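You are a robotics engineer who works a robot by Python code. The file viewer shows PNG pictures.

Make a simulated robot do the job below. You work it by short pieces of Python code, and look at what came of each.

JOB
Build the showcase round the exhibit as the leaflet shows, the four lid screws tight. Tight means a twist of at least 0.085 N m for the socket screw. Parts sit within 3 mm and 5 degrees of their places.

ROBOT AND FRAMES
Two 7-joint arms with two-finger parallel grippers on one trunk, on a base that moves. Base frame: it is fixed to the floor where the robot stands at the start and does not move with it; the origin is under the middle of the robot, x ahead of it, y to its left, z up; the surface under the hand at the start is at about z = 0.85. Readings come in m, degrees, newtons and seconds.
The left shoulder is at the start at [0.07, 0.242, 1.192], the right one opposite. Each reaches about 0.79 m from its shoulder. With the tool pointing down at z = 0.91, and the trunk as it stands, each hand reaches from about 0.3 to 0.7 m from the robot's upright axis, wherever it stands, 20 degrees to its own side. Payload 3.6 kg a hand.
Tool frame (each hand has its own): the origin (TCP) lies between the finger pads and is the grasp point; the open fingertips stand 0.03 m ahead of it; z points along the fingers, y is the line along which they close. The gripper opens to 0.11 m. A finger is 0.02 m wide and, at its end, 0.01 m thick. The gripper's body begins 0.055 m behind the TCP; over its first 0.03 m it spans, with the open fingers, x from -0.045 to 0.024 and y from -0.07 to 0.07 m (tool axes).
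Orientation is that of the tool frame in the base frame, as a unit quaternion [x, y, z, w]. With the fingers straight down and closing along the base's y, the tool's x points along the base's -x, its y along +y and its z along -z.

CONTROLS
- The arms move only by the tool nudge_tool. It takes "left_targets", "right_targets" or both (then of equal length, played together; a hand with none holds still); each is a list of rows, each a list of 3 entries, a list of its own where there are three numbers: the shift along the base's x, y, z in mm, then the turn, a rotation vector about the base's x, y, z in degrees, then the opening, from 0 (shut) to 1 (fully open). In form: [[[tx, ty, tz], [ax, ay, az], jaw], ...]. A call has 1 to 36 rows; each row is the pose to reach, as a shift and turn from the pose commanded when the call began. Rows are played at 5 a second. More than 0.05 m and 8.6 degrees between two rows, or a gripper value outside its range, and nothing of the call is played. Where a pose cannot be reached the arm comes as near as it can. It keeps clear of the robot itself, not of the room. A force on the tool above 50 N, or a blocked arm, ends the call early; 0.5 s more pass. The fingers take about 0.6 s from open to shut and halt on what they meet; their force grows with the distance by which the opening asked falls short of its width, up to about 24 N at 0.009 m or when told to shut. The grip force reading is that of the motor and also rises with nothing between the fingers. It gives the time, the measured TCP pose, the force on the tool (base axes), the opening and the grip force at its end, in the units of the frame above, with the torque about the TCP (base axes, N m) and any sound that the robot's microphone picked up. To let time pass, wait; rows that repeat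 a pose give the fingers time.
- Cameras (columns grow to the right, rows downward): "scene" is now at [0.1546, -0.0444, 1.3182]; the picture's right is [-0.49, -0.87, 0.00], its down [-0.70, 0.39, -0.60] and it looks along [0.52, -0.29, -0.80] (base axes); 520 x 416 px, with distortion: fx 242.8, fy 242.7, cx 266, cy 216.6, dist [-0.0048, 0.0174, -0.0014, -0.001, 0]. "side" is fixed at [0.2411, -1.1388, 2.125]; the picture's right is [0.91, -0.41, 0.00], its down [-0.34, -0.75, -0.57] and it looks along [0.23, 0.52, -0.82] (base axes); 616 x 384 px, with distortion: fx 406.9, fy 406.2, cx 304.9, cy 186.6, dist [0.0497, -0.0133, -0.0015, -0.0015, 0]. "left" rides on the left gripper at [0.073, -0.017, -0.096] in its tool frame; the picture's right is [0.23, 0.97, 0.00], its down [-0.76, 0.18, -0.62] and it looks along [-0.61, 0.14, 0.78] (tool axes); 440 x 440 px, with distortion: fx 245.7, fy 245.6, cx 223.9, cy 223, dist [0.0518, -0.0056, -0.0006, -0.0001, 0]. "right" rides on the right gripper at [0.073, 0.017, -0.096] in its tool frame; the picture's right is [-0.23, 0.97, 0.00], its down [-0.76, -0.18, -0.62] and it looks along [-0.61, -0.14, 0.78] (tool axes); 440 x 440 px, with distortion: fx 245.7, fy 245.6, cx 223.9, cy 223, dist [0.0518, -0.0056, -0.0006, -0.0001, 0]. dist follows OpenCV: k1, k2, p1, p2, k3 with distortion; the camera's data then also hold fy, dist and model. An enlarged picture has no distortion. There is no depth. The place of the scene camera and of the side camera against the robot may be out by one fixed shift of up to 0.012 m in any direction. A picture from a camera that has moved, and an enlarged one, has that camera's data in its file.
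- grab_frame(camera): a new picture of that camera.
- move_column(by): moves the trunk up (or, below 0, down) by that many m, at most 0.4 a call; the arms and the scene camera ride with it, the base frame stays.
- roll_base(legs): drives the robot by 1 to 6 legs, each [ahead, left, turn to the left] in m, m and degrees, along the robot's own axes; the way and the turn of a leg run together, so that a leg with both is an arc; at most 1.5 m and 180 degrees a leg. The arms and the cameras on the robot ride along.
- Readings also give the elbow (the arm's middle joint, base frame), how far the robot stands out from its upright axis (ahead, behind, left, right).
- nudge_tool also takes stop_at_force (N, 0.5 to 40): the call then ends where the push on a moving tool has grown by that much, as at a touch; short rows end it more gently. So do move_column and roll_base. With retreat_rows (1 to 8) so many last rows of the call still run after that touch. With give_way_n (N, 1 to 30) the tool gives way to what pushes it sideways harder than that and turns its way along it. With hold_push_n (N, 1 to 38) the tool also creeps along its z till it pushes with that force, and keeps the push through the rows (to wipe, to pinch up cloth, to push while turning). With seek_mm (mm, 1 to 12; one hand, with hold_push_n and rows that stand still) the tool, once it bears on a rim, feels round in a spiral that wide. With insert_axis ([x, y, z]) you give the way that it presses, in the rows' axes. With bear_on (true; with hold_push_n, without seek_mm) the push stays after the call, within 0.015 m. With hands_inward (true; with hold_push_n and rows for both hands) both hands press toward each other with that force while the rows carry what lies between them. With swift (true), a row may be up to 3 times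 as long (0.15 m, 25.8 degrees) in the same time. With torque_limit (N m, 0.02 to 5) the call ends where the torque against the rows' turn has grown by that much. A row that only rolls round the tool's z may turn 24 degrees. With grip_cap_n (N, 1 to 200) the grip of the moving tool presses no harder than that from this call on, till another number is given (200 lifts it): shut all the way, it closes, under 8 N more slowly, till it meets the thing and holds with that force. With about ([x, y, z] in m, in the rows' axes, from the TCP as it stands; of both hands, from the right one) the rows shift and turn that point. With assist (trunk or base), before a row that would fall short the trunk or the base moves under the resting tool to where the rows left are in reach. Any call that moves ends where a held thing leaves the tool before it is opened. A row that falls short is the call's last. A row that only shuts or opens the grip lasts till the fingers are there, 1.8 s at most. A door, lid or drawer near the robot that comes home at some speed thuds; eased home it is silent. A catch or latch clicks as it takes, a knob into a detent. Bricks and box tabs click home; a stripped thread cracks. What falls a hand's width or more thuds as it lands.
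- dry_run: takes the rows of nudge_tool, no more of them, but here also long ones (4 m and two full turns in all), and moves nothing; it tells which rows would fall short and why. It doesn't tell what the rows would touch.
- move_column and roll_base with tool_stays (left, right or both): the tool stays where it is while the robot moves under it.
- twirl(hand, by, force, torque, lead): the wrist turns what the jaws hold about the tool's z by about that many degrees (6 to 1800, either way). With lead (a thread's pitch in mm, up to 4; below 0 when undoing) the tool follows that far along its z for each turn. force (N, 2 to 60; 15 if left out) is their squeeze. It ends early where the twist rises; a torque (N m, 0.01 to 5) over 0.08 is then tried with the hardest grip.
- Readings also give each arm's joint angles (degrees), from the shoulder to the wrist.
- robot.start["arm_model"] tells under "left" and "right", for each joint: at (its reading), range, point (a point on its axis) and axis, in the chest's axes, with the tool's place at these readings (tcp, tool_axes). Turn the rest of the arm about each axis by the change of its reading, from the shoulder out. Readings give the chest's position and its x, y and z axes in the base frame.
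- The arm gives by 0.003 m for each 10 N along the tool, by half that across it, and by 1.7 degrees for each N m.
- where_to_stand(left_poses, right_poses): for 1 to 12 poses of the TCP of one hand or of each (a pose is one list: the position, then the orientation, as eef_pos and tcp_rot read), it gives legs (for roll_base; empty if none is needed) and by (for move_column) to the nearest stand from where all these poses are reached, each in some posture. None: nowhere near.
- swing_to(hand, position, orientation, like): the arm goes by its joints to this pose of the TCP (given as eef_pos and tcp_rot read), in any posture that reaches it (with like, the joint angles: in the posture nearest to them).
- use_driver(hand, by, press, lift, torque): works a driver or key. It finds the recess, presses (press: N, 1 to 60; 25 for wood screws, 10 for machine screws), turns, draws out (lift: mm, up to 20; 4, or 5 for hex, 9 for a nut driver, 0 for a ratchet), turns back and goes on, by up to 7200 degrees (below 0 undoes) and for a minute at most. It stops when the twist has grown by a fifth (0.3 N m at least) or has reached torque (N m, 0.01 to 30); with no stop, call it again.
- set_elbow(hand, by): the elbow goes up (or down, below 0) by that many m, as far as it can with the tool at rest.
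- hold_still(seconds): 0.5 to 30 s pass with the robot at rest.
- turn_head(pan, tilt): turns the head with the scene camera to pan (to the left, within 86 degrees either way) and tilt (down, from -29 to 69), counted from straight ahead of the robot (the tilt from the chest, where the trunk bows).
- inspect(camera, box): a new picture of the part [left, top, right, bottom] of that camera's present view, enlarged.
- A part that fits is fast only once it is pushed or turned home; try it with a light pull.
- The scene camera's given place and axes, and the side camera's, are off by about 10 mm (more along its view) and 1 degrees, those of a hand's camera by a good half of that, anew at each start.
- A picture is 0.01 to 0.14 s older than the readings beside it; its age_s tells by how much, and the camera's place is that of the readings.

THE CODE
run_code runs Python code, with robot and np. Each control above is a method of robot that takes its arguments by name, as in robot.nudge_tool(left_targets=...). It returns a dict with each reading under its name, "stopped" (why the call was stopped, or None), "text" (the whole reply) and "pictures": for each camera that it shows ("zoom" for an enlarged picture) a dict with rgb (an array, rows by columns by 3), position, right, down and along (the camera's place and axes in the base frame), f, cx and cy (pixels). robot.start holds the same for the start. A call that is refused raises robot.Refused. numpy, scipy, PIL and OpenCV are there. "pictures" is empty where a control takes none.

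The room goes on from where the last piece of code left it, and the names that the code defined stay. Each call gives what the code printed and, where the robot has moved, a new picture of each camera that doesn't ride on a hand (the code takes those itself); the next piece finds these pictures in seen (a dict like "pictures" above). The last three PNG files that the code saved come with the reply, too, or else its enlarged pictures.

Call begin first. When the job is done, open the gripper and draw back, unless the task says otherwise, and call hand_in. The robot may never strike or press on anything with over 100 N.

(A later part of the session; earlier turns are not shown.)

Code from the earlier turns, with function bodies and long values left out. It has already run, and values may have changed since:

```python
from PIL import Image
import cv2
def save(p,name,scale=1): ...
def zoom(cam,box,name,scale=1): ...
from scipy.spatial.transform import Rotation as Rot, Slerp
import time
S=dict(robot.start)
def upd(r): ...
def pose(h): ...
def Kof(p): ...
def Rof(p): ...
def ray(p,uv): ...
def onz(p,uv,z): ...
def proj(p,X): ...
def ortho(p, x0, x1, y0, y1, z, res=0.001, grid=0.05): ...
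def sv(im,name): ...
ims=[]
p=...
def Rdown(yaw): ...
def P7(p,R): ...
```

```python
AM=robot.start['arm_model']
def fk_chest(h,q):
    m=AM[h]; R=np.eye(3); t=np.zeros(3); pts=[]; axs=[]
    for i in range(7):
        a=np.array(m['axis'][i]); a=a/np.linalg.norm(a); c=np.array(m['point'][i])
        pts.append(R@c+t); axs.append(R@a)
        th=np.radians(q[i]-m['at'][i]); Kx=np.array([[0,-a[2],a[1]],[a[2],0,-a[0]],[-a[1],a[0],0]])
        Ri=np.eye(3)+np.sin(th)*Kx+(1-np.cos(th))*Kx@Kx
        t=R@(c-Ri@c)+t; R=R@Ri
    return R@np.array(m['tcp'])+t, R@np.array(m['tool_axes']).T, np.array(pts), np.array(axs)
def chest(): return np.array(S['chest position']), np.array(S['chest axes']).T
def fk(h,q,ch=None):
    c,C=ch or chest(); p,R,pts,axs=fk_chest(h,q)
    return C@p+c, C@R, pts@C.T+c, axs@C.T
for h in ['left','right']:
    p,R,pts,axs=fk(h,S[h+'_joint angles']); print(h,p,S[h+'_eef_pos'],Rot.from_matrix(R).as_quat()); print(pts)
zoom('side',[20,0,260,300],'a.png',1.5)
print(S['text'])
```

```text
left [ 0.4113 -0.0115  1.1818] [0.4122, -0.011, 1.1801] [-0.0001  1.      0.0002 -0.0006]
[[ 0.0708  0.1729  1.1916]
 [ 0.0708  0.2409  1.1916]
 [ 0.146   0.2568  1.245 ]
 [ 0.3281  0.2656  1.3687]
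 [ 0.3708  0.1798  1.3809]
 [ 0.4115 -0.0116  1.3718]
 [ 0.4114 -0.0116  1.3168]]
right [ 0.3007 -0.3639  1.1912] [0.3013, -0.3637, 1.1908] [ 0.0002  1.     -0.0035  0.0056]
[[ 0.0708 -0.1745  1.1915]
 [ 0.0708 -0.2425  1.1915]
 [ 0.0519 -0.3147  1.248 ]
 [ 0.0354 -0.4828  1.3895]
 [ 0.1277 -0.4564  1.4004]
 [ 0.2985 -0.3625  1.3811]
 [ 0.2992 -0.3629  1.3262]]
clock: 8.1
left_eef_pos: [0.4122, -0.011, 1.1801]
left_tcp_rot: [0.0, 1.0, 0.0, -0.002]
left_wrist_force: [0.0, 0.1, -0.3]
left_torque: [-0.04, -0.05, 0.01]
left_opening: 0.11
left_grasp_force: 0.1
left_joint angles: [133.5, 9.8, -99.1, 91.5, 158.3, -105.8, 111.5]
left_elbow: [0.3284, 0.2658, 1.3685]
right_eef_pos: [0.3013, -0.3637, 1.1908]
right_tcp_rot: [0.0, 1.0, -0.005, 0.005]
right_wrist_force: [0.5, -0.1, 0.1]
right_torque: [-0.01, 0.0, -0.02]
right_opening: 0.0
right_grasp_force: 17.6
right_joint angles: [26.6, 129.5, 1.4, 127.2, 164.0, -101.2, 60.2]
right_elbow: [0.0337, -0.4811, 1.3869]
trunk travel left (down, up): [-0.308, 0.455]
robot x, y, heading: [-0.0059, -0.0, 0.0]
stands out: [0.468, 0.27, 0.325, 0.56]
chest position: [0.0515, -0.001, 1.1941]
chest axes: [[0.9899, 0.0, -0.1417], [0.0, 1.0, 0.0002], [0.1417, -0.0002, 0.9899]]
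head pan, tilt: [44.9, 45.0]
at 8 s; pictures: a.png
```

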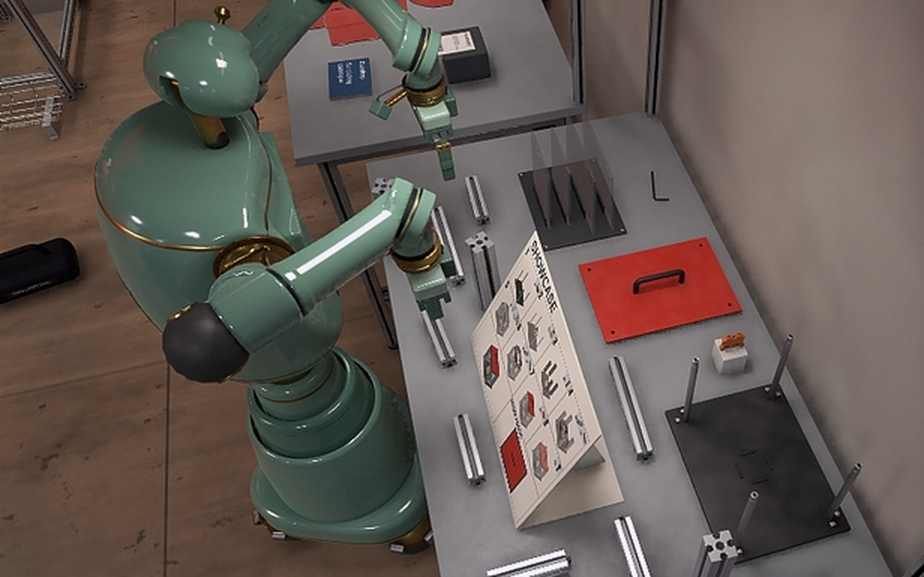

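```python
def brief(r,h='right'):
    keys=[h+'_eef_pos',h+'_tcp_rot',h+'_wrist_force',h+'_torque',h+'_opening',h+'_grasp_force',h+'_joint angles']
    print(' | '.join('%s %s'%(k.replace(h+'_',''),r.get(k)) for k in keys),'| stopped:',r.get('stopped'))
    known=('clock','left_','right_','trunk travel','robot x','stands out','chest ','head pan','left joints allow','right joints allow')
    for l in r['text'].split('\n'):
        if not l.startswith(known): print('   >>',l)
upd(robot.turn_head(pan=-20,tilt=45))
for i in range(2):
    r=upd(robot.move_column(by=0.1)); brief(r); print(S['chest position'],S['chest axes'],S['stands out'],S['robot x, y, heading'],S['trunk travel left (down, up)'])
r=upd(robot.nudge_tool(right_targets=[[[0,0,0],[0,0,0],1.0]]))
zoom('scene',[0,0,520,416],'a.png',1.8)
```

```text
eef_pos [0.3012, -0.364, 1.2887] | tcp_rot [0.0, 1.0, -0.004, 0.009] | wrist_force [0.1, -0.8, -1.1] | torque [-0.01, 0.02, 0.01] | opening 0.0 | grasp_force 17.5 | joint angles [16.0, 137.6, -0.2, 123.5, 163.4, -90.9, 49.4] | stopped: None
[0.0261, -0.001, 1.2951] [[0.9976, 0.0, -0.0694], [0.0, 1.0, 0.0003], [0.0694, -0.0003, 0.9976]] [0.467, 0.27, 0.32, 0.529] [-0.0059, -0.0, 0.0] [-0.408, 0.355]
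eef_pos [0.3003, -0.3649, 1.389] | tcp_rot [-0.001, 1.0, -0.003, 0.002] | wrist_force [0.2, -0.4, 0.1] | torque [0.02, 0.0, -0.03] | opening 0.0 | grasp_force 17.3 | joint angles [9.3, 139.2, 1.0, 120.4, 164.1, -89.4, 47.1] | stopped: None
[0.0102, -0.001, 1.3953] [[0.9997, 0.0, -0.0261], [0.0, 1.0, 0.0003], [0.0261, -0.0003, 0.9997]] [0.467, 0.27, 0.317, 0.521] [-0.0059, -0.0, 0.0] [-0.508, 0.255]
at 14 s; pictures: scene, side, a.png
```

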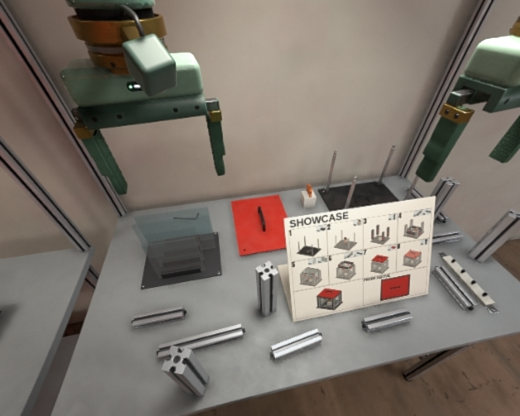

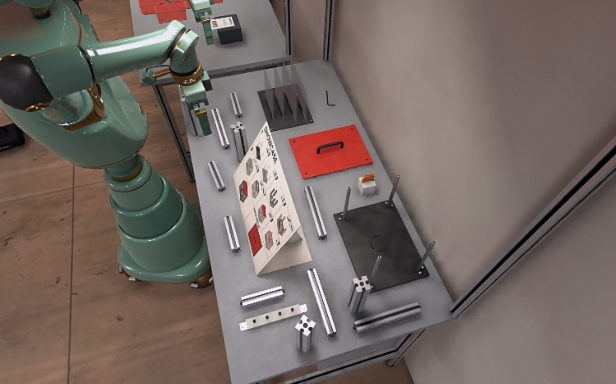

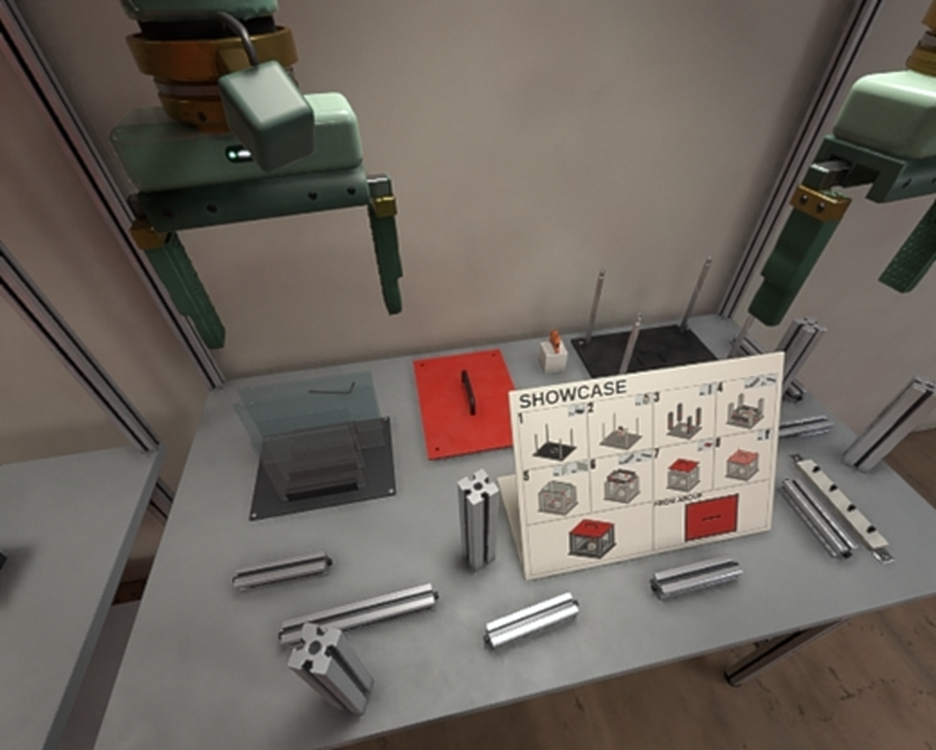

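```python
def chest_model(bx,by,hd,z):
    xo=np.interp(z,[1.194,1.295,1.395,1.5,1.65],[0.057,0.032,0.016,0.008,0.0]); pit=np.interp(z,[1.194,1.295,1.395,1.5,1.65],[8.1,4,1.5,0.4,0])
    Rz=Rot.from_euler('z',hd,degrees=True); C=(Rz*Rot.from_euler('y',pit,degrees=True)).as_matrix()
    return np.array([bx,by,z])+Rz.apply([xo,0,0]),C
def ik(h,p,R,q0,ch,iters=60,center=0.0):
    lim=np.array(AM[h]['range']); q=np.array(q0,float); Rm=R.as_matrix()
    mid=lim.mean(1); half=(lim[:,1]-lim[:,0])/2
    for it in range(iters):
        pp,RR,pts,axs=fk(h,q,ch)
        e=np.r_[p-pp,0.3*cv2.Rodrigues(Rm@RR.T)[0].ravel()]
        if np.linalg.norm(e)<2e-4 and (center==0 or it>25): break
        J=np.vstack([np.cross(axs,pp-pts).T,0.3*axs.T])
        Jp=J.T@np.linalg.inv(J@J.T+1e-4*np.eye(6))
        dq=Jp@e
        if center and it<iters-8:
            g=-((q-mid)/half)**5*center; dq+= (np.eye(7)-np.linalg.pinv(J)@J)@g
        dq=np.degrees(dq); m=np.abs(dq).max()
        if m>20: dq*=20/m
        q=np.clip(q+dq,lim[:,0],lim[:,1])
    return q,np.linalg.norm(e)
def margin(h,q):
    lim=np.array(AM[h]['range']); return float(np.minimum(q-lim[:,0],lim[:,1]-q).min())
rng=np.random.default_rng(0)
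def ik_all(h,p,R,ch,n=20):
    lim=np.array(AM[h]['range']); out=[]
    for i in range(n):
        q,e=ik(h,np.array(p),R,rng.uniform(lim[:,0],lim[:,1]),ch,center=0.5)
        if e<1e-3 and not any(np.abs(q-o).max()<25 for o in out): out.append(q)
    return sorted(out,key=lambda q:-margin(h,q))
t=time.time()
for hd,bx,by in [(54,0.02,-0.5)]:
  for cz in [1.295,1.395]:
    ch=chest_model(bx,by,hd,cz)
    for p in [(0.73,-0.67,0.9),(0.82,-0.8,1.22),(0.3,-0.8,0.9)]:
        print(cz,p)
        for q in ik_all('right',p,Rdown(-6),ch,14): print('   ',q.round(0),round(margin('right',q)),fk('right',q,ch)[2][3].round(2))
print(time.time()-t)
```

```text
1.295 (0.73, -0.67, 0.9)
    [ 68.  24. 107.  68. -43. -91. -11.] 40 [ 0.51 -0.5   1.17]
    [  61.   87.  -99.   68.  -89.   59. -161.] 11 [ 0.52 -0.76  1.27]
    [  -4.   85.  -26.   68.  -99.   65. -162.] 10 [ 0.51 -0.77  1.25]
1.295 (0.82, -0.8, 1.22)
1.295 (0.3, -0.8, 0.9)
    [ 130.   83.  110.  134.  -31.  -58. -157.] 10 [ 0.51 -0.77  1.29]
    [135.  84. 106. 134. 118.  58.  -9.] 10 [ 0.51 -0.78  1.29]
    [  32.    6.  145.  134.   36. -145.  -41.] 2 [ 0.36 -0.53  1.01]
1.395 (0.73, -0.67, 0.9)
    [ 32.  30.  73.  41.   7. -93.  18.] 39 [ 0.46 -0.61  1.18]
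    [ 48.  29. 106.  41. -35. -81.   1.] 39 [ 0.49 -0.57  1.21]
    [ 10.  50.   5.  41.  76. -83.  43.] 39 [ 0.47 -0.71  1.2 ]
    [ 22.  65. -50.  41. 112. -63.  42.] 39 [ 0.5  -0.72  1.26]
    [ 46.  29. 101.  41. 103.  83. 136.] 36 [ 0.48 -0.57  1.2 ]
1.395 (0.82, -0.8, 1.22)
1.395 (0.3, -0.8, 0.9)
    [-16.  82. -93. 117. 135.  47. -16.] 27 [ 0.47 -0.81  1.32]
    [ 21. -13. 135. 117. 136. 116.  67.] 10 [ 0.25 -0.52  1.1 ]
    [-54. -17.  51. 117.  59. -84.  26.] 6 [ 0.04 -0.77  1.21]
    [  -4.   81. -106.  117.  -21.  -48. -168.] 4 [ 0.47 -0.8   1.32]
2.083223819732666
at 14 s; pictures: none, as the robot has not moved
```

```python
ps=robot.grab_frame(camera='scene')['pictures']['scene']
print('foot',onz(ps,(405,378),0.0))
print('edge',onz(ps,[(200,411),(300,385),(400,358),(519,328)],0.85))
pz=zoom('side',[60,100,260,320],'a.png',1.3)
for z in [0.1,0.3,0.5,0.7,0.8,0.85,0.9,1.0,1.1]:
    uv=proj(pz,np.array([[-0.006,0,z],[0.094,0,z]])); print(z,(uv*1.3).round(0).tolist())
upd(robot.turn_head(pan=-50,tilt=62))
pz2=zoom('scene',[0,0,520,416],'b.png',1.6)
```

```text
foot [ 0.1529 -0.8391  0.    ]
edge [[ 0.2372  0.0762  0.85  ]
 [ 0.2044 -0.1514  0.85  ]
 [ 0.1706 -0.4121  0.85  ]
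 [ 0.1259 -0.7624  0.85  ]]
0.1 [[426.0, 353.0], [468.0, 337.0]]
0.3 [[403.0, 314.0], [448.0, 298.0]]
0.5 [[375.0, 268.0], [424.0, 251.0]]
0.7 [[342.0, 214.0], [396.0, 196.0]]
0.8 [[323.0, 182.0], [380.0, 164.0]]
0.85 [[313.0, 165.0], [371.0, 146.0]]
0.9 [[302.0, 148.0], [362.0, 128.0]]
1.0 [[278.0, 109.0], [342.0, 89.0]]
1.1 [[252.0, 65.0], [320.0, 45.0]]
at 16 s; pictures: scene, side, a.png, b.png
```

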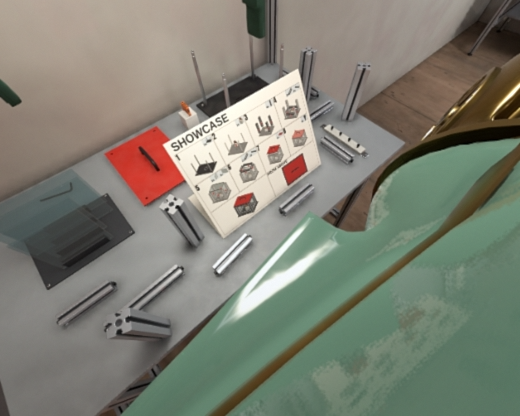

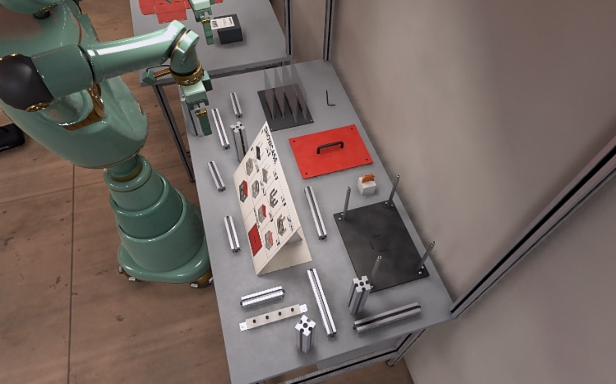

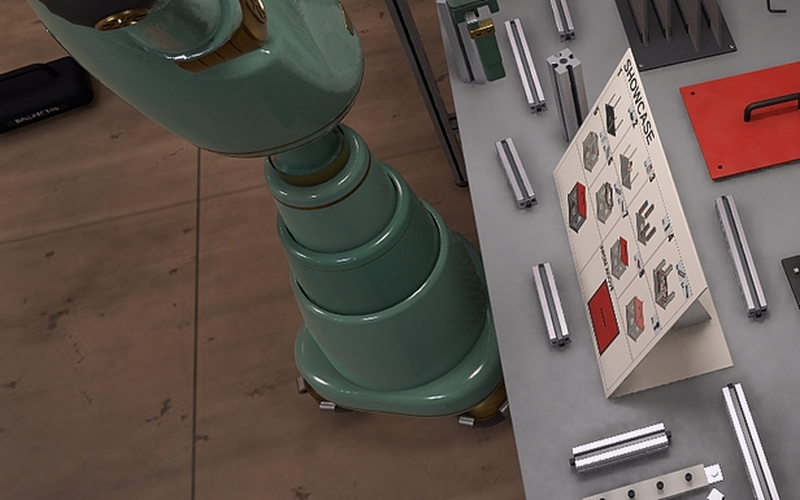

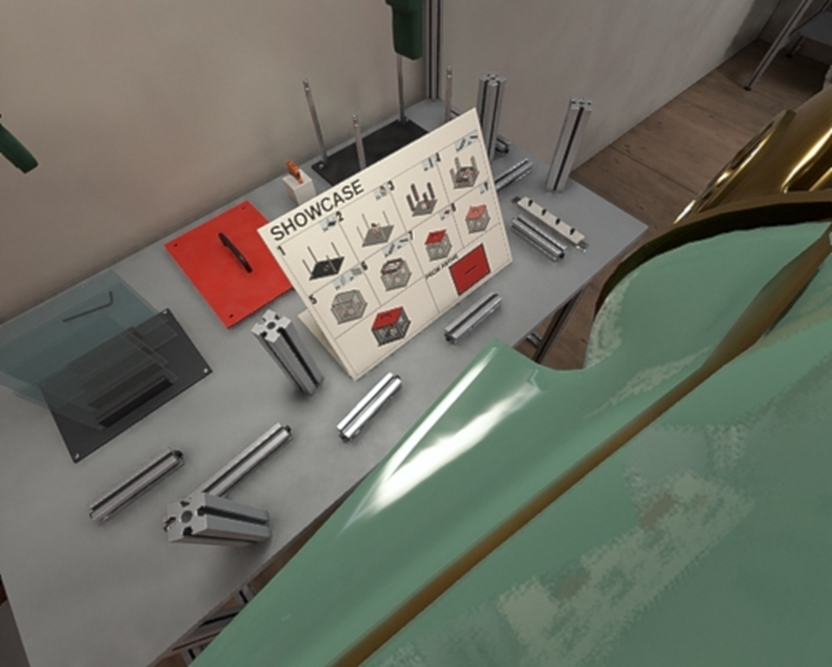

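```python
p=robot.grab_frame(camera='side')['pictures']['side']
sv(ortho(p,-1.0,1.0,-1.6,1.2,0.0,0.004,0.2),'a.png')
ims=[]
for pan,tilt in [(-86,25),(86,25)]:
    upd(robot.turn_head(pan=pan,tilt=tilt))
    ims.append(robot.grab_frame(camera='scene')['pictures']['scene']['rgb'])
sv(np.hstack(ims).astype(np.uint8),'b.png')
```

```text
at 20 s; pictures: scene, side, a.png, b.png
```

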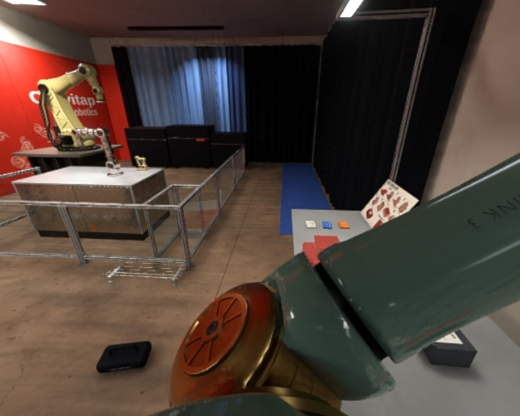

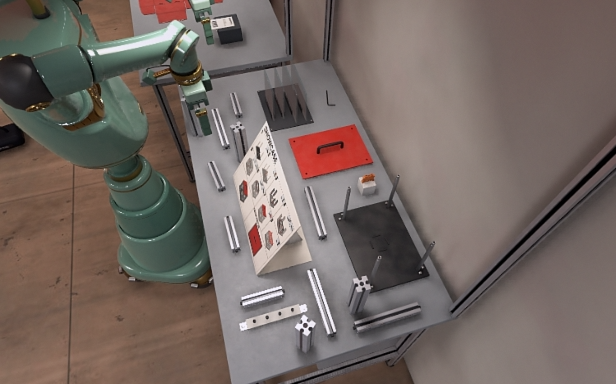

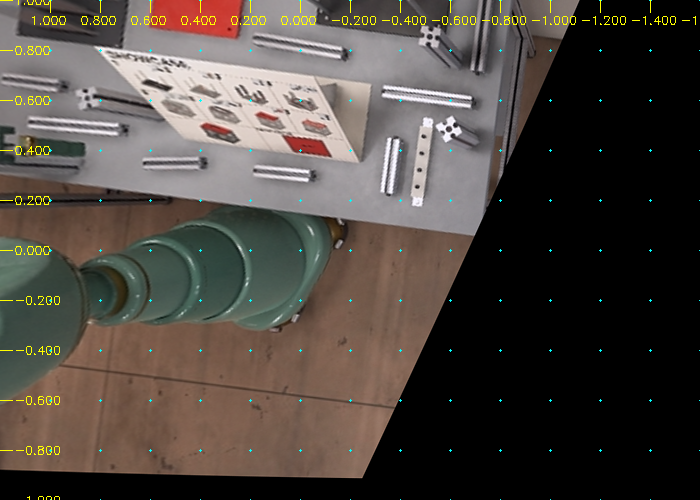

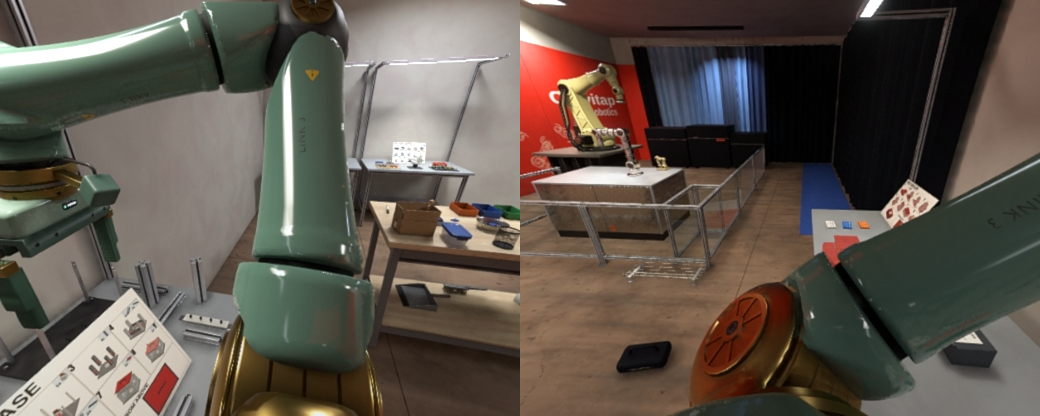

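```python
r=upd(robot.roll_base(legs=[[-0.25,0,0],[0,0,-96]])); brief(r,'left'); print(S['robot x, y, heading'],S['stands out'])
upd(robot.turn_head(pan=0,tilt=45))
p=robot.grab_frame(camera='scene')['pictures']['scene']
sv(ortho(p,-1.2,1.0,-2.6,0,0.0,0.004,0.2),'a.png')
sv(ortho(p,-1.2,1.0,-2.6,0,0.85,0.004,0.2),'b.png')
```

```text
eef_pos [-0.3091, -0.4076, 1.3803] | tcp_rot [0.743, 0.67, 0.001, 0.0] | wrist_force [-0.3, 0.2, -0.1] | torque [0.02, 0.03, 0.01] | opening 0.11 | grasp_force 0.0 | joint angles [126.7, 6.9, -104.2, 82.0, 159.3, -105.5, 103.0] | stopped: None
[-0.2554, -0.0011, -96.1] [0.466, 0.322, 0.317, 0.521]
at 28 s; pictures: scene, side, a.png, b.png
```

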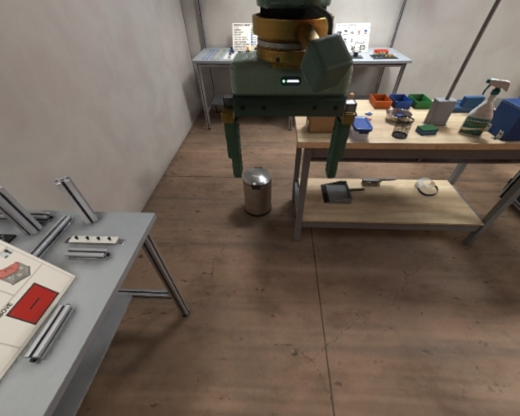

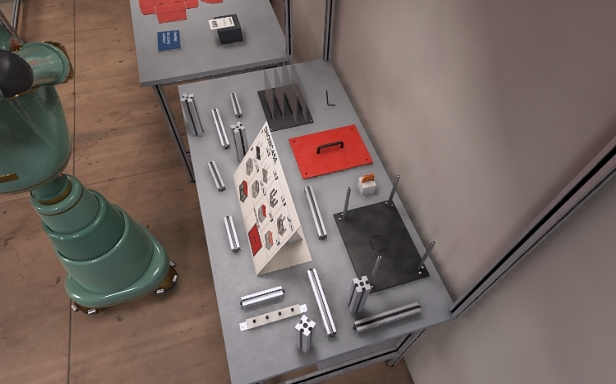

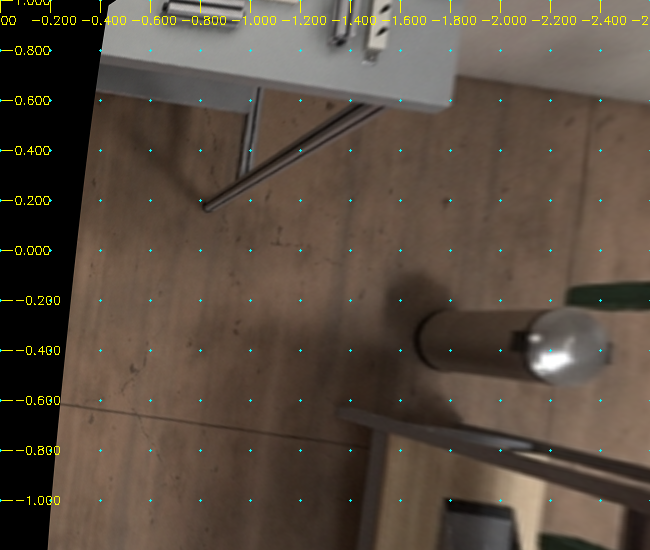

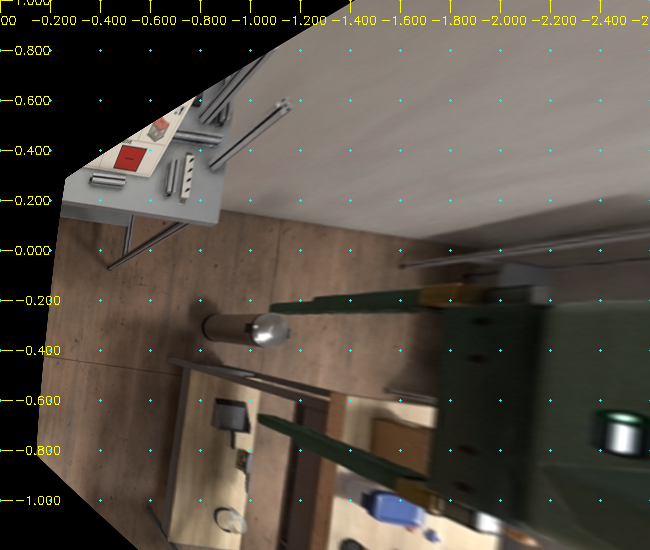

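```python
ch0=chest_model(0,0,0,1.395)
for q in [[0,12,0,15,0,-20,0],[-10,12,0,30,90,-30,0],[-15,12,0,35,150,-30,56]]:
    p,R,pts,_=fk('right',q,ch0); print(q,p,R[:,2],R[:,0],pts[3],pts[5])
TH=-6.5
sites={'NL':(0.665,-0.54),'FL':(0.83,-0.56),'NR':(0.635,-0.79),'FR':(0.80,-0.81),'C':(0.73,-0.67)}
for (bx,by,hd,cz) in [(0.47,-1.19,-6.5,1.33),(0.47,-1.19,15,1.33)]:
  ch=chest_model(bx,by,hd,cz); print('stand',bx,by,hd,cz,'shoulder',fk('left',AM['left']['at'],ch)[2][1])
  for k in ['FL','NR']:
    for z in (0.88,1.22):
        print(k,z)
        for q in ik_all('left',(*sites[k],z),Rdown(TH+90),ch,14)[:4]: print('   ',q.round(0),round(margin('left',q)),fk('left',q,ch)[2][3].round(2))
```

```text
[0, 12, 0, 15, 0, -20, 0] [ 0.0839 -0.4104  0.624 ] [-0.0638 -0.2336 -0.9702] [-0.982  -0.1583  0.1027] [ 0.0568 -0.3065  1.0888] [ 0.0959 -0.3659  0.8083]
[-10, 12, 0, 30, 90, -30, 0] [ 0.1094 -0.313   0.6342] [ 0.2165  0.2551 -0.9423] [-0.4115  0.8991  0.1488] [ 0.0033 -0.3065  1.0898] [ 0.0683 -0.3614  0.8132]
[-15, 12, 0, 35, 150, -30, 56] [ 0.1565 -0.3308  0.6677] [ 0.6015  0.1486 -0.7849] [ 0.7978 -0.0616  0.5997] [-0.0231 -0.3065  1.0938] [ 0.0423 -0.3591  0.8168]
stand 0.47 -1.19 -6.5 1.33 shoulder [ 0.543  -0.9548  1.3291]
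FL 0.88
    [ 26.  77. -63.  58. 117. -59.  80.] 47 [ 0.63 -0.66  1.25]
    [ 56.  23. 103.  58. -32. -90.  27.] 44 [ 0.77 -0.83  1.16]
    [  53.   78. -100.   58.  -80.   52. -133.] 39 [ 0.64 -0.67  1.27]
    [   9.   73.  -35.   58. -109.   67. -134.] 38 [ 0.61 -0.67  1.23]
FL 1.22
    [103.  21.  83.  81.  43. 117. 128.] 44 [ 0.83 -0.85  1.38]
    [ 112.   21.   90.   81.  -76. -104.   22.] 44 [ 0.82 -0.85  1.42]
    [  22.  114.  -35.   81.  -94.   97. -142.] 30 [ 0.56 -0.66  1.44]
    [  64.  101.  -52.   81.  137. -123.  115.] 27 [ 0.56 -0.64  1.36]
NR 0.88
    [ -35.    1.   39.  127.   63. -118.  100.] 17 [ 0.37 -0.91  1.07]
    [ 57. -14. 127. 127.  -4. -98. -10.] 9 [ 0.78 -1.04  1.13]
    [ 57. -14. 127. 127. 116.  99. 111.] 9 [ 0.77 -1.04  1.13]
NR 1.22
stand 0.47 -1.19 15 1.33 shoulder [ 0.4517 -0.9445  1.3291]
FL 0.88
    [ 61.  16.  76.  25. -32. -84.  50.] 23 [ 0.67 -0.77  1.18]
    [  65.   39.  -94.   25.  -99.   72. -148.] 23 [ 0.63 -0.72  1.2 ]
FL 1.22
    [  95.   59.  -77.   62.  131. -131.  118.] 33 [ 0.56 -0.65  1.34]
    [ 116.   58. -113.   62. -115.  113. -148.] 24 [ 0.56 -0.66  1.39]
    [ 96.   1.  78.  62.  48. 128. 140.] 24 [ 0.74 -0.83  1.35]
    [ -47.  132.   27.   62.  -81.   94. -145.] 15 [ 0.57 -0.68  1.45]
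NR 0.88
    [ 36.  73. -81. 120.  68. -70. 145.] 24 [ 0.44 -0.65  1.23]
    [-12.  55. -20. 120.  71. -96. 133.] 24 [ 0.37 -0.71  1.14]
    [ -15.   13.   12.  120.   63. -129.  111.] 24 [ 0.37 -0.89  1.03]
    [  42.   73.  -89.  120. -150.   69.  -72.] 14 [ 0.45 -0.64  1.24]
NR 1.22
    [  -2.   91.   25.  142. -118.  126. -102.] 2 [ 0.4  -0.64  1.35]
    [ 15. 123.  -6. 142. -88.  83. -94.] 2 [ 0.38 -0.69  1.5 ]
    [ -15.   91.   38.  142.  152. -127.  167.] 2 [ 0.4  -0.64  1.34]
    [ 101.   89.  -77.  142.  152. -128.  169.] 2 [ 0.4  -0.64  1.34]
at 28 s; pictures: none, as the robot has not moved
```

```python
def swing_q(h,q):
    p,R,_,_=fk(h,q)
    r=upd(robot.swing_to(hand=h,position=[float(v) for v in p],orientation=[float(v) for v in Rot.from_matrix(R).as_quat()],like=[float(v) for v in q])); return r
JAW={'left':1.0,'right':1.0}
def mkrows(dp,dR,jaw,step=0.035,astep=7.0,p_start=np.zeros(3),R_start=Rot.identity(),hold=0):
    dp=np.array(dp,float); rv=(dR*R_start.inv()).as_rotvec()
    n=int(max(1,np.ceil(np.linalg.norm(dp-p_start)/step),np.ceil(np.degrees(np.linalg.norm(rv))/astep)))
    rows=[]
    for i in list(range(1,n+1))+[n]*hold:
        s=i/n
        rows.append([[float(v) for v in (p_start+(dp-p_start)*s)*1000],[float(v) for v in np.degrees((Rot.from_rotvec(rv*s)*R_start).as_rotvec())],float(jaw)])
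    return rows
def rel(dp,rv=(0,0,0),jaw=None,h='left',step=0.035,astep=7.0,hold=0,dry=False,**kw):
    if jaw is None: jaw=JAW[h]
    dR=rv if isinstance(rv,Rot) else Rot.from_rotvec(np.radians(rv))
    rows=mkrows(dp,dR,jaw,step,astep,hold=hold)
    if dry: return robot.dry_run(**{h+'_targets':rows[-1:]})
    assert len(rows)<=36,len(rows)
    JAW[h]=jaw
    return upd(robot.nudge_tool(**{h+'_targets':rows},**kw))
def goto(p,R=None,jaw=None,h='left',**kw):
    p0,R0=pose(h)
    return rel(np.array(p)-p0,(R*R0.inv()) if R is not None else (0,0,0),jaw,h,**kw)
def grip(j,h='left',**kw): return rel([0,0,0],jaw=j,h=h,**kw)
grip(0.0,'right')
for q in ([5,70,0,90,150,-60,47],[-8,10,0,18,140,-15,47]):
    try:
        r=swing_q('right',q); brief(r)
    except Exception as e: print(e)
print(S['stands out'])
```

```text
eef_pos [-0.7309, -0.429, 1.2394] | tcp_rot [0.779, 0.211, 0.262, 0.529] | wrist_force [0.8, 0.0, 0.6] | torque [-0.03, -0.01, 0.0] | opening 0.0 | grasp_force 18.7 | joint angles [5.0, 69.5, 0.7, 90.0, 149.3, -60.5, 47.8] | stopped: None
eef_pos [-0.6068, -0.0443, 0.6217] | tcp_rot [-0.69, 0.707, -0.1, -0.119] | wrist_force [0.3, -0.4, -0.5] | torque [0.04, 0.0, -0.04] | opening 0.0 | grasp_force 18.9 | joint angles [-9.7, 10.3, -1.1, 21.4, 136.9, -13.6, 50.9] | stopped: None
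[0.466, 0.322, 0.317, 0.403]
at 35 s; pictures: scene, side
```

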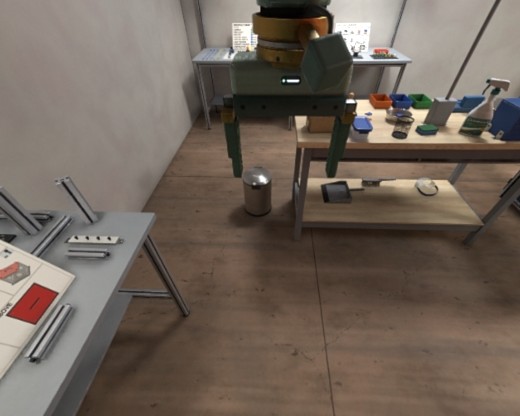

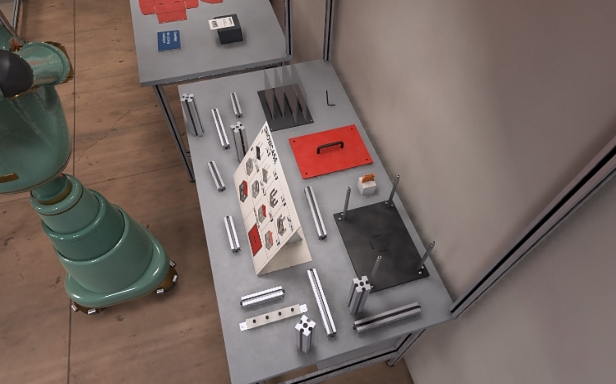

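```python
ch=chest_model(0,0,0,1.35)
for pt in [(0.15,0.66),(0.28,0.6),(0.0,0.68)]:
  for z in (0.88,1.05,1.25):
    out=[]
    for q0 in ([20,80,-50,70,120,-80,80],[20,80,-50,70,-100,80,-130],[70,30,90,70,-40,-90,20],[60,50,40,70,0,-90,20]):
        q,e=ik('left',np.array([*pt,z]),Rdown(90),q0,ch,iters=80,center=0.6)
        out.append('%s m%d e%.2f'%(q.round(0).astype(int).tolist(),margin('left',q),fk('left',q,ch)[2][3][2]) if e<1e-3 else 'none')
    print(pt,z,' | '.join(out))
```

```text
(0.15, 0.66) 0.88 [-2, 90, -64, 74, 133, -30, 60] m31 e1.32 | [-2, 90, -64, 74, -63, 30, -136] m36 e1.32 | [36, 20, 102, 74, -3, -105, 21] m43 e1.11 | [29, 19, 96, 74, 7, -110, 29] m42 e1.09
(0.15, 0.66) 1.05 [52, 116, -92, 96, 122, -58, 79] m31 e1.42 | [33, 116, -83, 96, -76, 48, -133] m31 e1.45 | [80, 28, 105, 96, -48, -99, -6] m41 e1.28 | [75, 27, 103, 96, -41, -105, -2] m43 e1.26
(0.15, 0.66) 1.25 [62, 127, -65, 97, 141, -105, 97] m19 e1.45 | [48, 131, -64, 97, -91, 92, -148] m15 e1.49 | [115, 26, 82, 97, -78, -103, -2] m46 e1.45 | [114, 26, 82, 97, -76, -104, -2] m46 e1.45
(0.28, 0.6) 0.88 [9, 77, -46, 75, 102, -56, 97] m62 e1.26 | [24, 79, -66, 75, -102, 52, -112] m60 e1.28 | [47, 9, 95, 75, -15, -99, 31] m31 e1.13 | [40, 9, 87, 75, -4, -105, 39] m31 e1.11
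(0.28, 0.6) 1.05 [25, 103, -56, 97, 118, -66, 103] m44 e1.40 | [6, 107, -44, 96, -89, 58, -112] m40 e1.42 | [81, 9, 100, 97, -47, -100, 13] m32 e1.28 | [77, 9, 97, 97, -41, -105, 17] m31 e1.26
(0.28, 0.6) 1.25 [34, 116, -38, 98, 142, -100, 112] m21 e1.46 | [25, 121, -37, 98, -89, 91, -129] m25 e1.49 | [111, 8, 88, 98, -75, -105, 17] m31 e1.45 | [110, 8, 87, 98, -73, -106, 18] m31 e1.44
(0.0, 0.68) 0.88 none | none | [12, 26, 108, 71, 21, -114, 20] m39 e1.08 | [5, 24, 101, 71, 31, -116, 28] m45 e1.08
(0.0, 0.68) 1.05 [70, 132, -112, 94, 122, -61, 59] m14 e1.41 | [60, 129, -111, 94, -78, 52, -155] m17 e1.44 | [84, 51, 111, 94, -56, -91, -29] m35 e1.31 | [73, 48, 112, 94, -45, -102, -23] m35 e1.27
(0.0, 0.68) 1.25 [76, 143, -77, 95, 140, -112, 80] m3 e1.42 | [59, 146, -81, 95, -91, 93, -169] m1 e1.49 | [120, 46, 72, 95, -76, -104, -20] m49 e1.45 | [119, 46, 72, 95, -74, -106, -20] m49 e1.44
at 35 s; pictures: none, as the robot has not moved
```

```python
def base(): return np.array(S['robot x, y, heading'],float)
def r2w(p):
    b=base(); return Rot.from_euler('z',b[2],degrees=True).apply(p)+[b[0],b[1],0]
def w2r(p):
    b=base(); return Rot.from_euler('z',-b[2],degrees=True).apply(np.array(p)-[b[0],b[1],0])
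p=r2w([0.22,0.58,1.30]); R=Rdown(base()[2]+96)
q,e=ik('left',p,R,[25,110,-45,90,-90,80,-125],chest(),iters=80,center=0.6); print(q,e,p)
r=upd(robot.swing_to(hand='left',position=[float(v) for v in p],orientation=[float(v) for v in R.as_quat()],like=[float(v) for v in q])); print(r['text'])
def hand(name=None,scale=2,h='left',box=None):
    p=robot.grab_frame(camera=h)['pictures'][h] if box is None else robot.inspect(camera=h,box=[int(b) for b in box])['pictures']['zoom']
    if name: save(p,name,scale)
    return p
ph=hand('a.png')
```

```text
[  38.664   125.9002  -47.2336  107.8029  -92.2976   93.6127 -121.6516] 1.3928600255956443e-08 [ 0.2984 -0.2805  1.3   ]
clock: 39.8
left_eef_pos: [0.2995, -0.2805, 1.3002]
left_tcp_rot: [-0.001, 1.0, 0.0, -0.001]
left_wrist_force: [0.2, 0.0, -0.1]
left_torque: [0.0, 0.05, 0.02]
left_opening: 0.11
left_grasp_force: 0.0
left_joint angles: [37.1, 126.5, -47.1, 107.7, -90.6, 92.0, -121.5]
left_elbow: [0.2513, 0.0021, 1.5414]
right_eef_pos: [-0.6066, -0.0442, 0.6215]
right_tcp_rot: [-0.69, 0.708, -0.097, -0.118]
right_wrist_force: [-0.3, -0.7, -0.7]
right_torque: [0.01, -0.01, 0.02]
right_opening: 0.0
right_grasp_force: 19.1
right_joint angles: [-8.9, 10.1, -0.6, 20.0, 137.9, -14.1, 49.4]
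right_elbow: [-0.5511, 0.0299, 1.0852]
trunk travel left (down, up): [-0.507, 0.256]
robot x, y, heading: [-0.2554, -0.0011, -96.0]
stands out: [0.292, 0.322, 0.64, 0.403]
chest position: [-0.2552, -0.0095, 1.3944]
chest axes: [[-0.1032, -0.9943, -0.0255], [0.9947, -0.1032, -0.0002], [-0.0024, -0.0254, 0.9997]]
head pan, tilt: [0.0, 45.1]
at 40 s; pictures: scene, side, a.png
```

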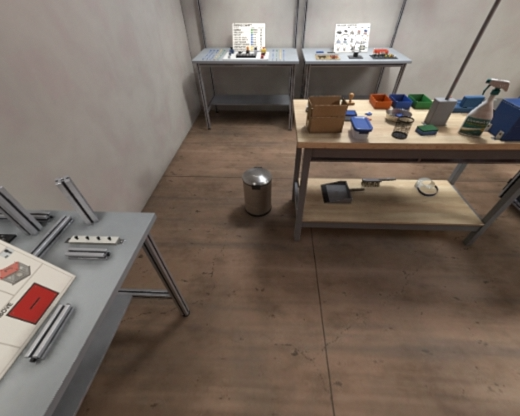

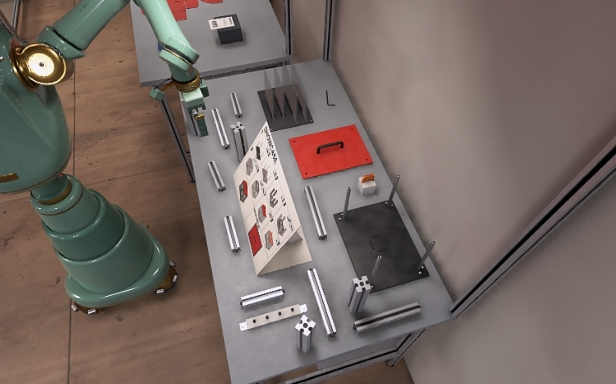

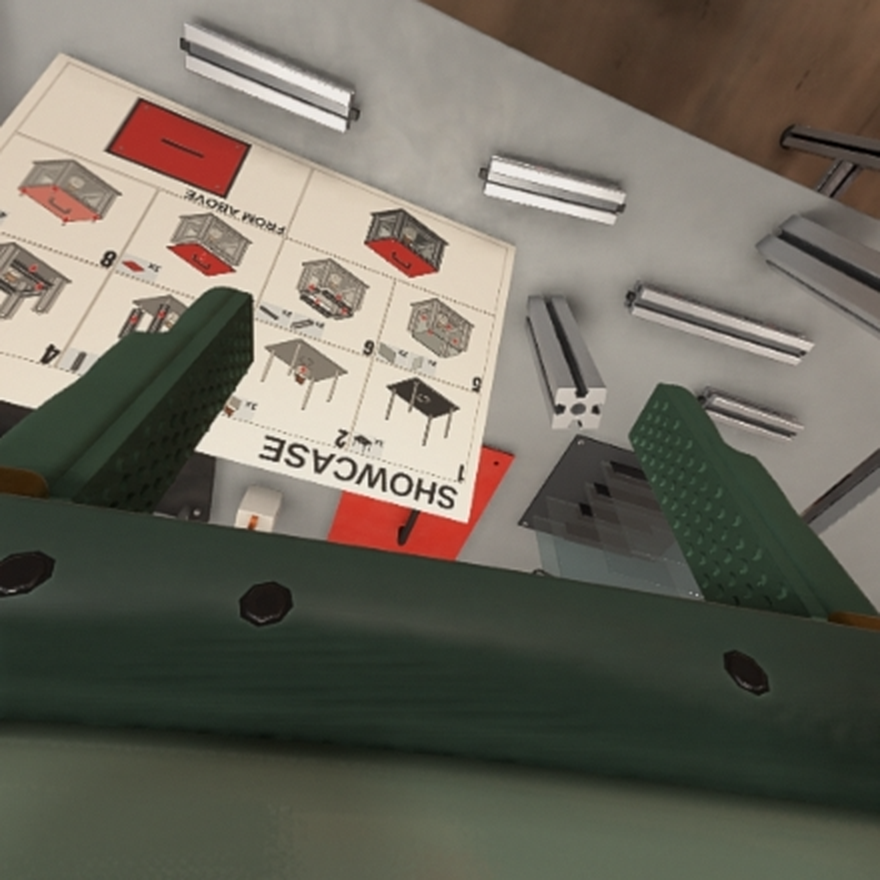

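```python
def drive(*wps,**kw):
    b=base().copy(); legs=[]
    for w in wps:
        if len(w)==1:
            d=(w[0]-b[2]+180)%360-180; legs.append([0.,0.,float(d)]); b[2]=w[0]
        else:
            v=Rot.from_euler('z',-b[2],degrees=True).apply([w[0]-b[0],w[1]-b[1],0]); legs.append([float(v[0]),float(v[1]),0.]); b[:2]=w
    r=upd(robot.roll_base(legs=legs,**kw))
    known=('clock','left_','right_','trunk travel','robot x','stands out','chest ','head pan','left joints allow','right joints allow')
    ex=[l for l in r['text'].split('\n') if not l.startswith(known)]
    print('base',S['robot x, y, heading'],'out',S['stands out'],'tcp',S['left_eef_pos'],r.get('stopped'),ex)
    return r
drive((-0.25,-0.85),(-0.1,-1.2),(0.08,-1.28),(-3,))
drive((0.33,-1.26))
upd(robot.turn_head(pan=45,tilt=45))
ph=hand('a.png')
```

```text
base [0.0833, -1.2809, -5.3] out [0.292, 0.325, 0.64, 0.403] tcp [0.3541, -0.7212, 1.2991] None []
base [0.3312, -1.2567, -5.5] out [0.292, 0.307, 0.639, 0.403] tcp [0.6034, -0.6997, 1.2992] None []
at 60 s; pictures: scene, side, a.png
```

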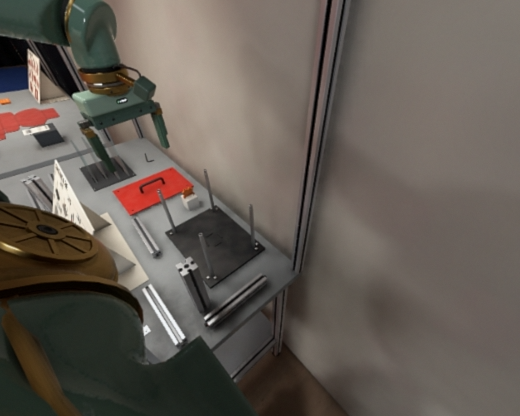

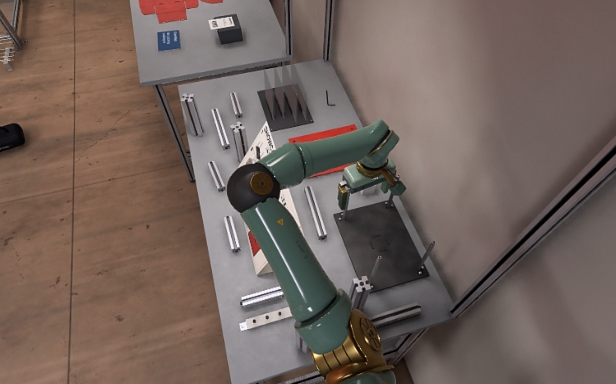

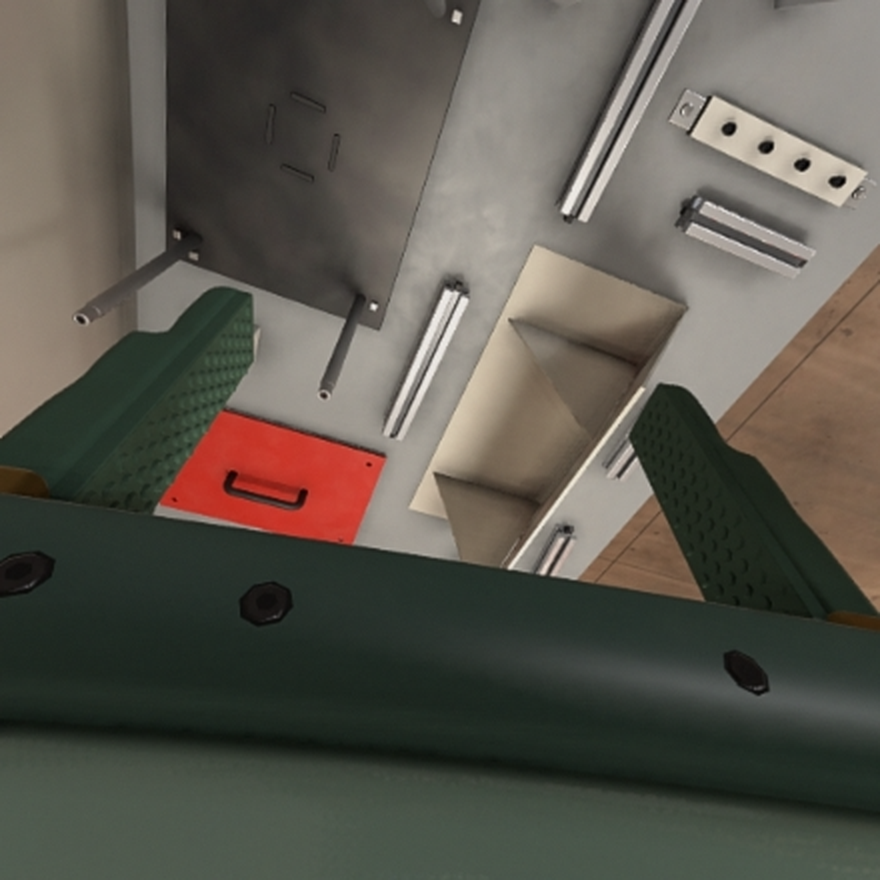

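```python
pz=zoom('scene',[230,240,400,416],'a.png',1.5)
ps=seen['scene']
print('wall/floor',onz(ps,[(286,347),(310,372),(340,403)],0.0))
print('rod feet (hand cam)',onz(ph,np.array([(197,245),(360,300)])/2,0.858))
print('table back edge',onz(ph,np.array([(128,50),(137,300)])/2,0.85))
pside=robot.inspect(camera='side',box=[280,150,460,300])['pictures']['zoom']
def tri(obs):
    A=np.zeros((3,3)); b=np.zeros(3); rs=[]
    for p,uv in obs:
        o,v=ray(p,uv); v=v[0]; M=np.eye(3)-np.outer(v,v); A+=M; b+=M@o; rs.append((o,M))
    X=np.linalg.solve(A,b); return X,[round(float(np.linalg.norm(M@(X-o)))*1000,2) for o,M in rs]
print(tri([(ph,(82/2,319/2)),(pside,(610/1.6,104/1.6))]), tri([(ph,(325/2,394/2)),(pside,(408/1.6,157/1.6))]))
sv(ortho(ph,0.2,0.95,-0.95,-0.25,0.856,0.001,0.05),'b.png')
```

```text
wall/floor [[ 0.8559 -0.9938  0.    ]
 [ 0.8384 -1.1686  0.    ]
 [ 0.8211 -1.3565  0.    ]]
rod feet (hand cam) [[ 0.8361 -0.5543  0.858 ]
 [ 0.6659 -0.5381  0.858 ]]
table back edge [[ 0.8809 -0.6999  0.85  ]
 [ 0.9078 -0.4718  0.85  ]]
(array([ 0.8488, -0.5451,  1.0359]), [4.25, 4.25]) (array([ 0.6699, -0.5272,  1.0419]), [2.31, 2.31])
at 60 s; pictures: a.png, b.png
```

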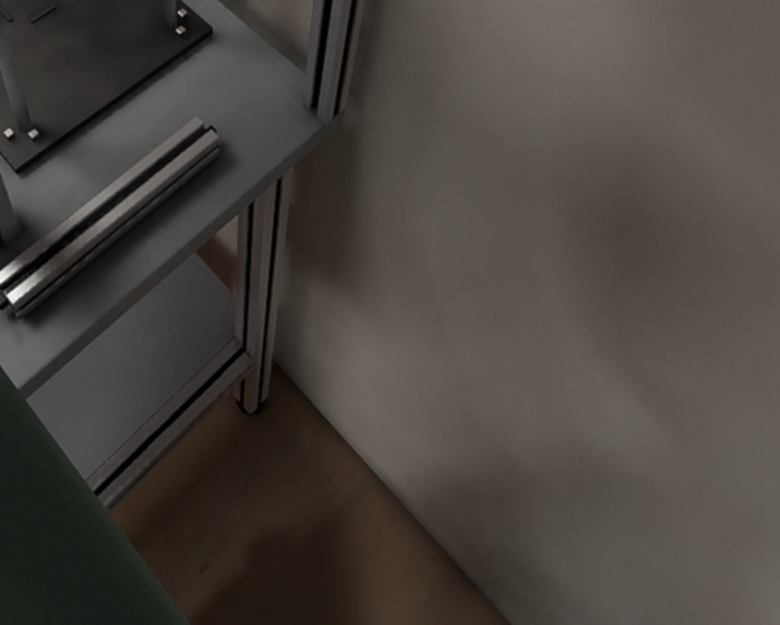

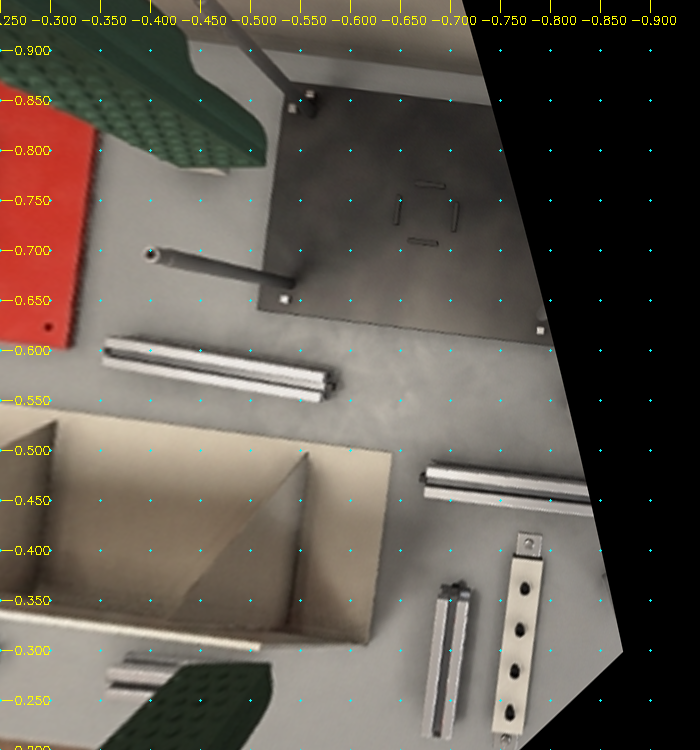

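```python
FEAT={'FL':[0.842,-0.553,1.04],'NL':[0.667,-0.536,1.04],'NR':[0.637,-0.785,1.04],'FR':[0.812,-0.805,1.04],
      'h1':[0.623,-0.298,0.854],'h2':[0.87,-0.33,0.854],'s1':[0.36,-0.775,0.88],'s4':[0.24,-0.76,0.88],'P3':[0.555,-0.83,1.03]}
def crop(cam,pfull,X,half=36):
    H,W=pfull['rgb'].shape[:2]
    Xc=(np.array(X)-pfull['position'])@Rof(pfull)
    if Xc[2]<0.02: return None
    u,v=proj(pfull,np.array(X,float))
    if not(8<u<W-8 and 8<v<H-8): return None
    u=np.clip(u,half,W-half); v=np.clip(v,half,H-half)
    return robot.inspect(camera=cam,box=[int(u-half),int(v-half),int(u+half),int(v+half)])['pictures']['zoom']
VIEWS=[]
def capture(feats=FEAT):
    pf=hand(); v={'full':pf,'pose':pose('left'),'crops':{}}
    for k,X in feats.items():
        c=crop('left',pf,X)
        if c is not None and proj(pf,np.array(X))[1]<290: v['crops'][k]=c
    VIEWS.append(v); return v
def Rtool(yaw,pitch=0,roll=0): # pitch about tool y, roll about tool x
    return Rdown(yaw)*Rot.from_euler('yx',[pitch,roll],degrees=True)
grip(0.0)
plan=[([0.66,-0.74,1.27],84,0,0),([0.70,-0.80,1.20],84,0,0),([0.62,-0.70,1.20],84,20,0),([0.60,-0.68,1.27],130,15,0),([0.62,-0.66,1.22],174,0,0),([0.68,-0.68,1.27],174,25,0)]
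for p,y,pi,ro in plan:
    r=goto(p,Rtool(y,pi,ro),hold=2); brief(r,'left'); v=capture(); print(list(v['crops']))
sv(np.vstack([np.hstack([v['full']['rgb'] for v in VIEWS[i:i+3]]) for i in (0,3)]).astype(np.uint8),'a.png')
```

```text
eef_pos [0.6615, -0.7403, 1.2685] | tcp_rot [-0.669, 0.743, -0.003, 0.0] | wrist_force [0.6, -0.2, -0.1] | torque [0.01, -0.01, -0.04] | opening 0.0001 | grasp_force 18.5 | joint angles [26.9, 116.2, -34.9, 107.9, -96.2, 91.6, -115.8] | stopped: None
['FL', 'NL', 'NR', 'FR', 'h1', 'h2', 's1', 'P3']
eef_pos [0.6991, -0.7991, 1.2008] | tcp_rot [-0.67, 0.743, 0.002, 0.0] | wrist_force [-0.9, 0.1, 0.0] | torque [-0.03, -0.02, 0.0] | opening 0.0001 | grasp_force 19.1 | joint angles [13.1, 99.1, -19.2, 111.2, -113.5, 96.0, -101.3] | stopped: None
['FL', 'NL', 'NR', 'FR', 'h1', 'h2', 's1', 'P3']
eef_pos [0.621, -0.7036, 1.2005] | tcp_rot [-0.659, 0.732, -0.117, -0.126] | wrist_force [-0.7, 0.2, -0.3] | torque [0.03, 0.02, 0.01] | opening 0.0001 | grasp_force 19.0 | joint angles [30.7, 113.7, -56.9, 93.8, -74.2, 85.7, -140.5] | stopped: None
['FL', 'NR', 's1', 's4', 'P3']
eef_pos [0.599, -0.6791, 1.2721] | tcp_rot [0.898, -0.42, 0.116, 0.058] | wrist_force [-0.5, -0.4, 0.2] | torque [0.01, 0.0, 0.02] | opening 0.0001 | grasp_force 19.1 | joint angles [35.1, 128.9, -59.8, 100.6, -65.5, 75.5, -97.3] | stopped: None
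['NL', 'NR', 'h1', 's1', 's4', 'P3']
eef_pos [0.6201, -0.6599, 1.2191] | tcp_rot [0.999, -0.051, 0.002, 0.002] | wrist_force [0.4, 0.5, -0.5] | torque [0.01, 0.01, 0.0] | opening 0.0001 | grasp_force 18.9 | joint angles [15.3, 124.9, -50.7, 99.4, -73.5, 66.4, -40.1] | stopped: None
['NL', 'NR', 's1', 's4', 'P3']
eef_pos [0.6793, -0.6796, 1.2699] | tcp_rot [0.975, -0.05, 0.217, 0.008] | wrist_force [0.0, 0.4, -0.3] | torque [-0.01, -0.01, -0.01] | opening 0.0001 | grasp_force 19.1 | joint angles [32.6, 125.7, -54.6, 104.8, -67.2, 50.5, -35.0] | stopped: None
['FL', 'NL', 'NR', 'FR', 'h2', 'P3']
at 70 s; pictures: scene, side, a.png
```

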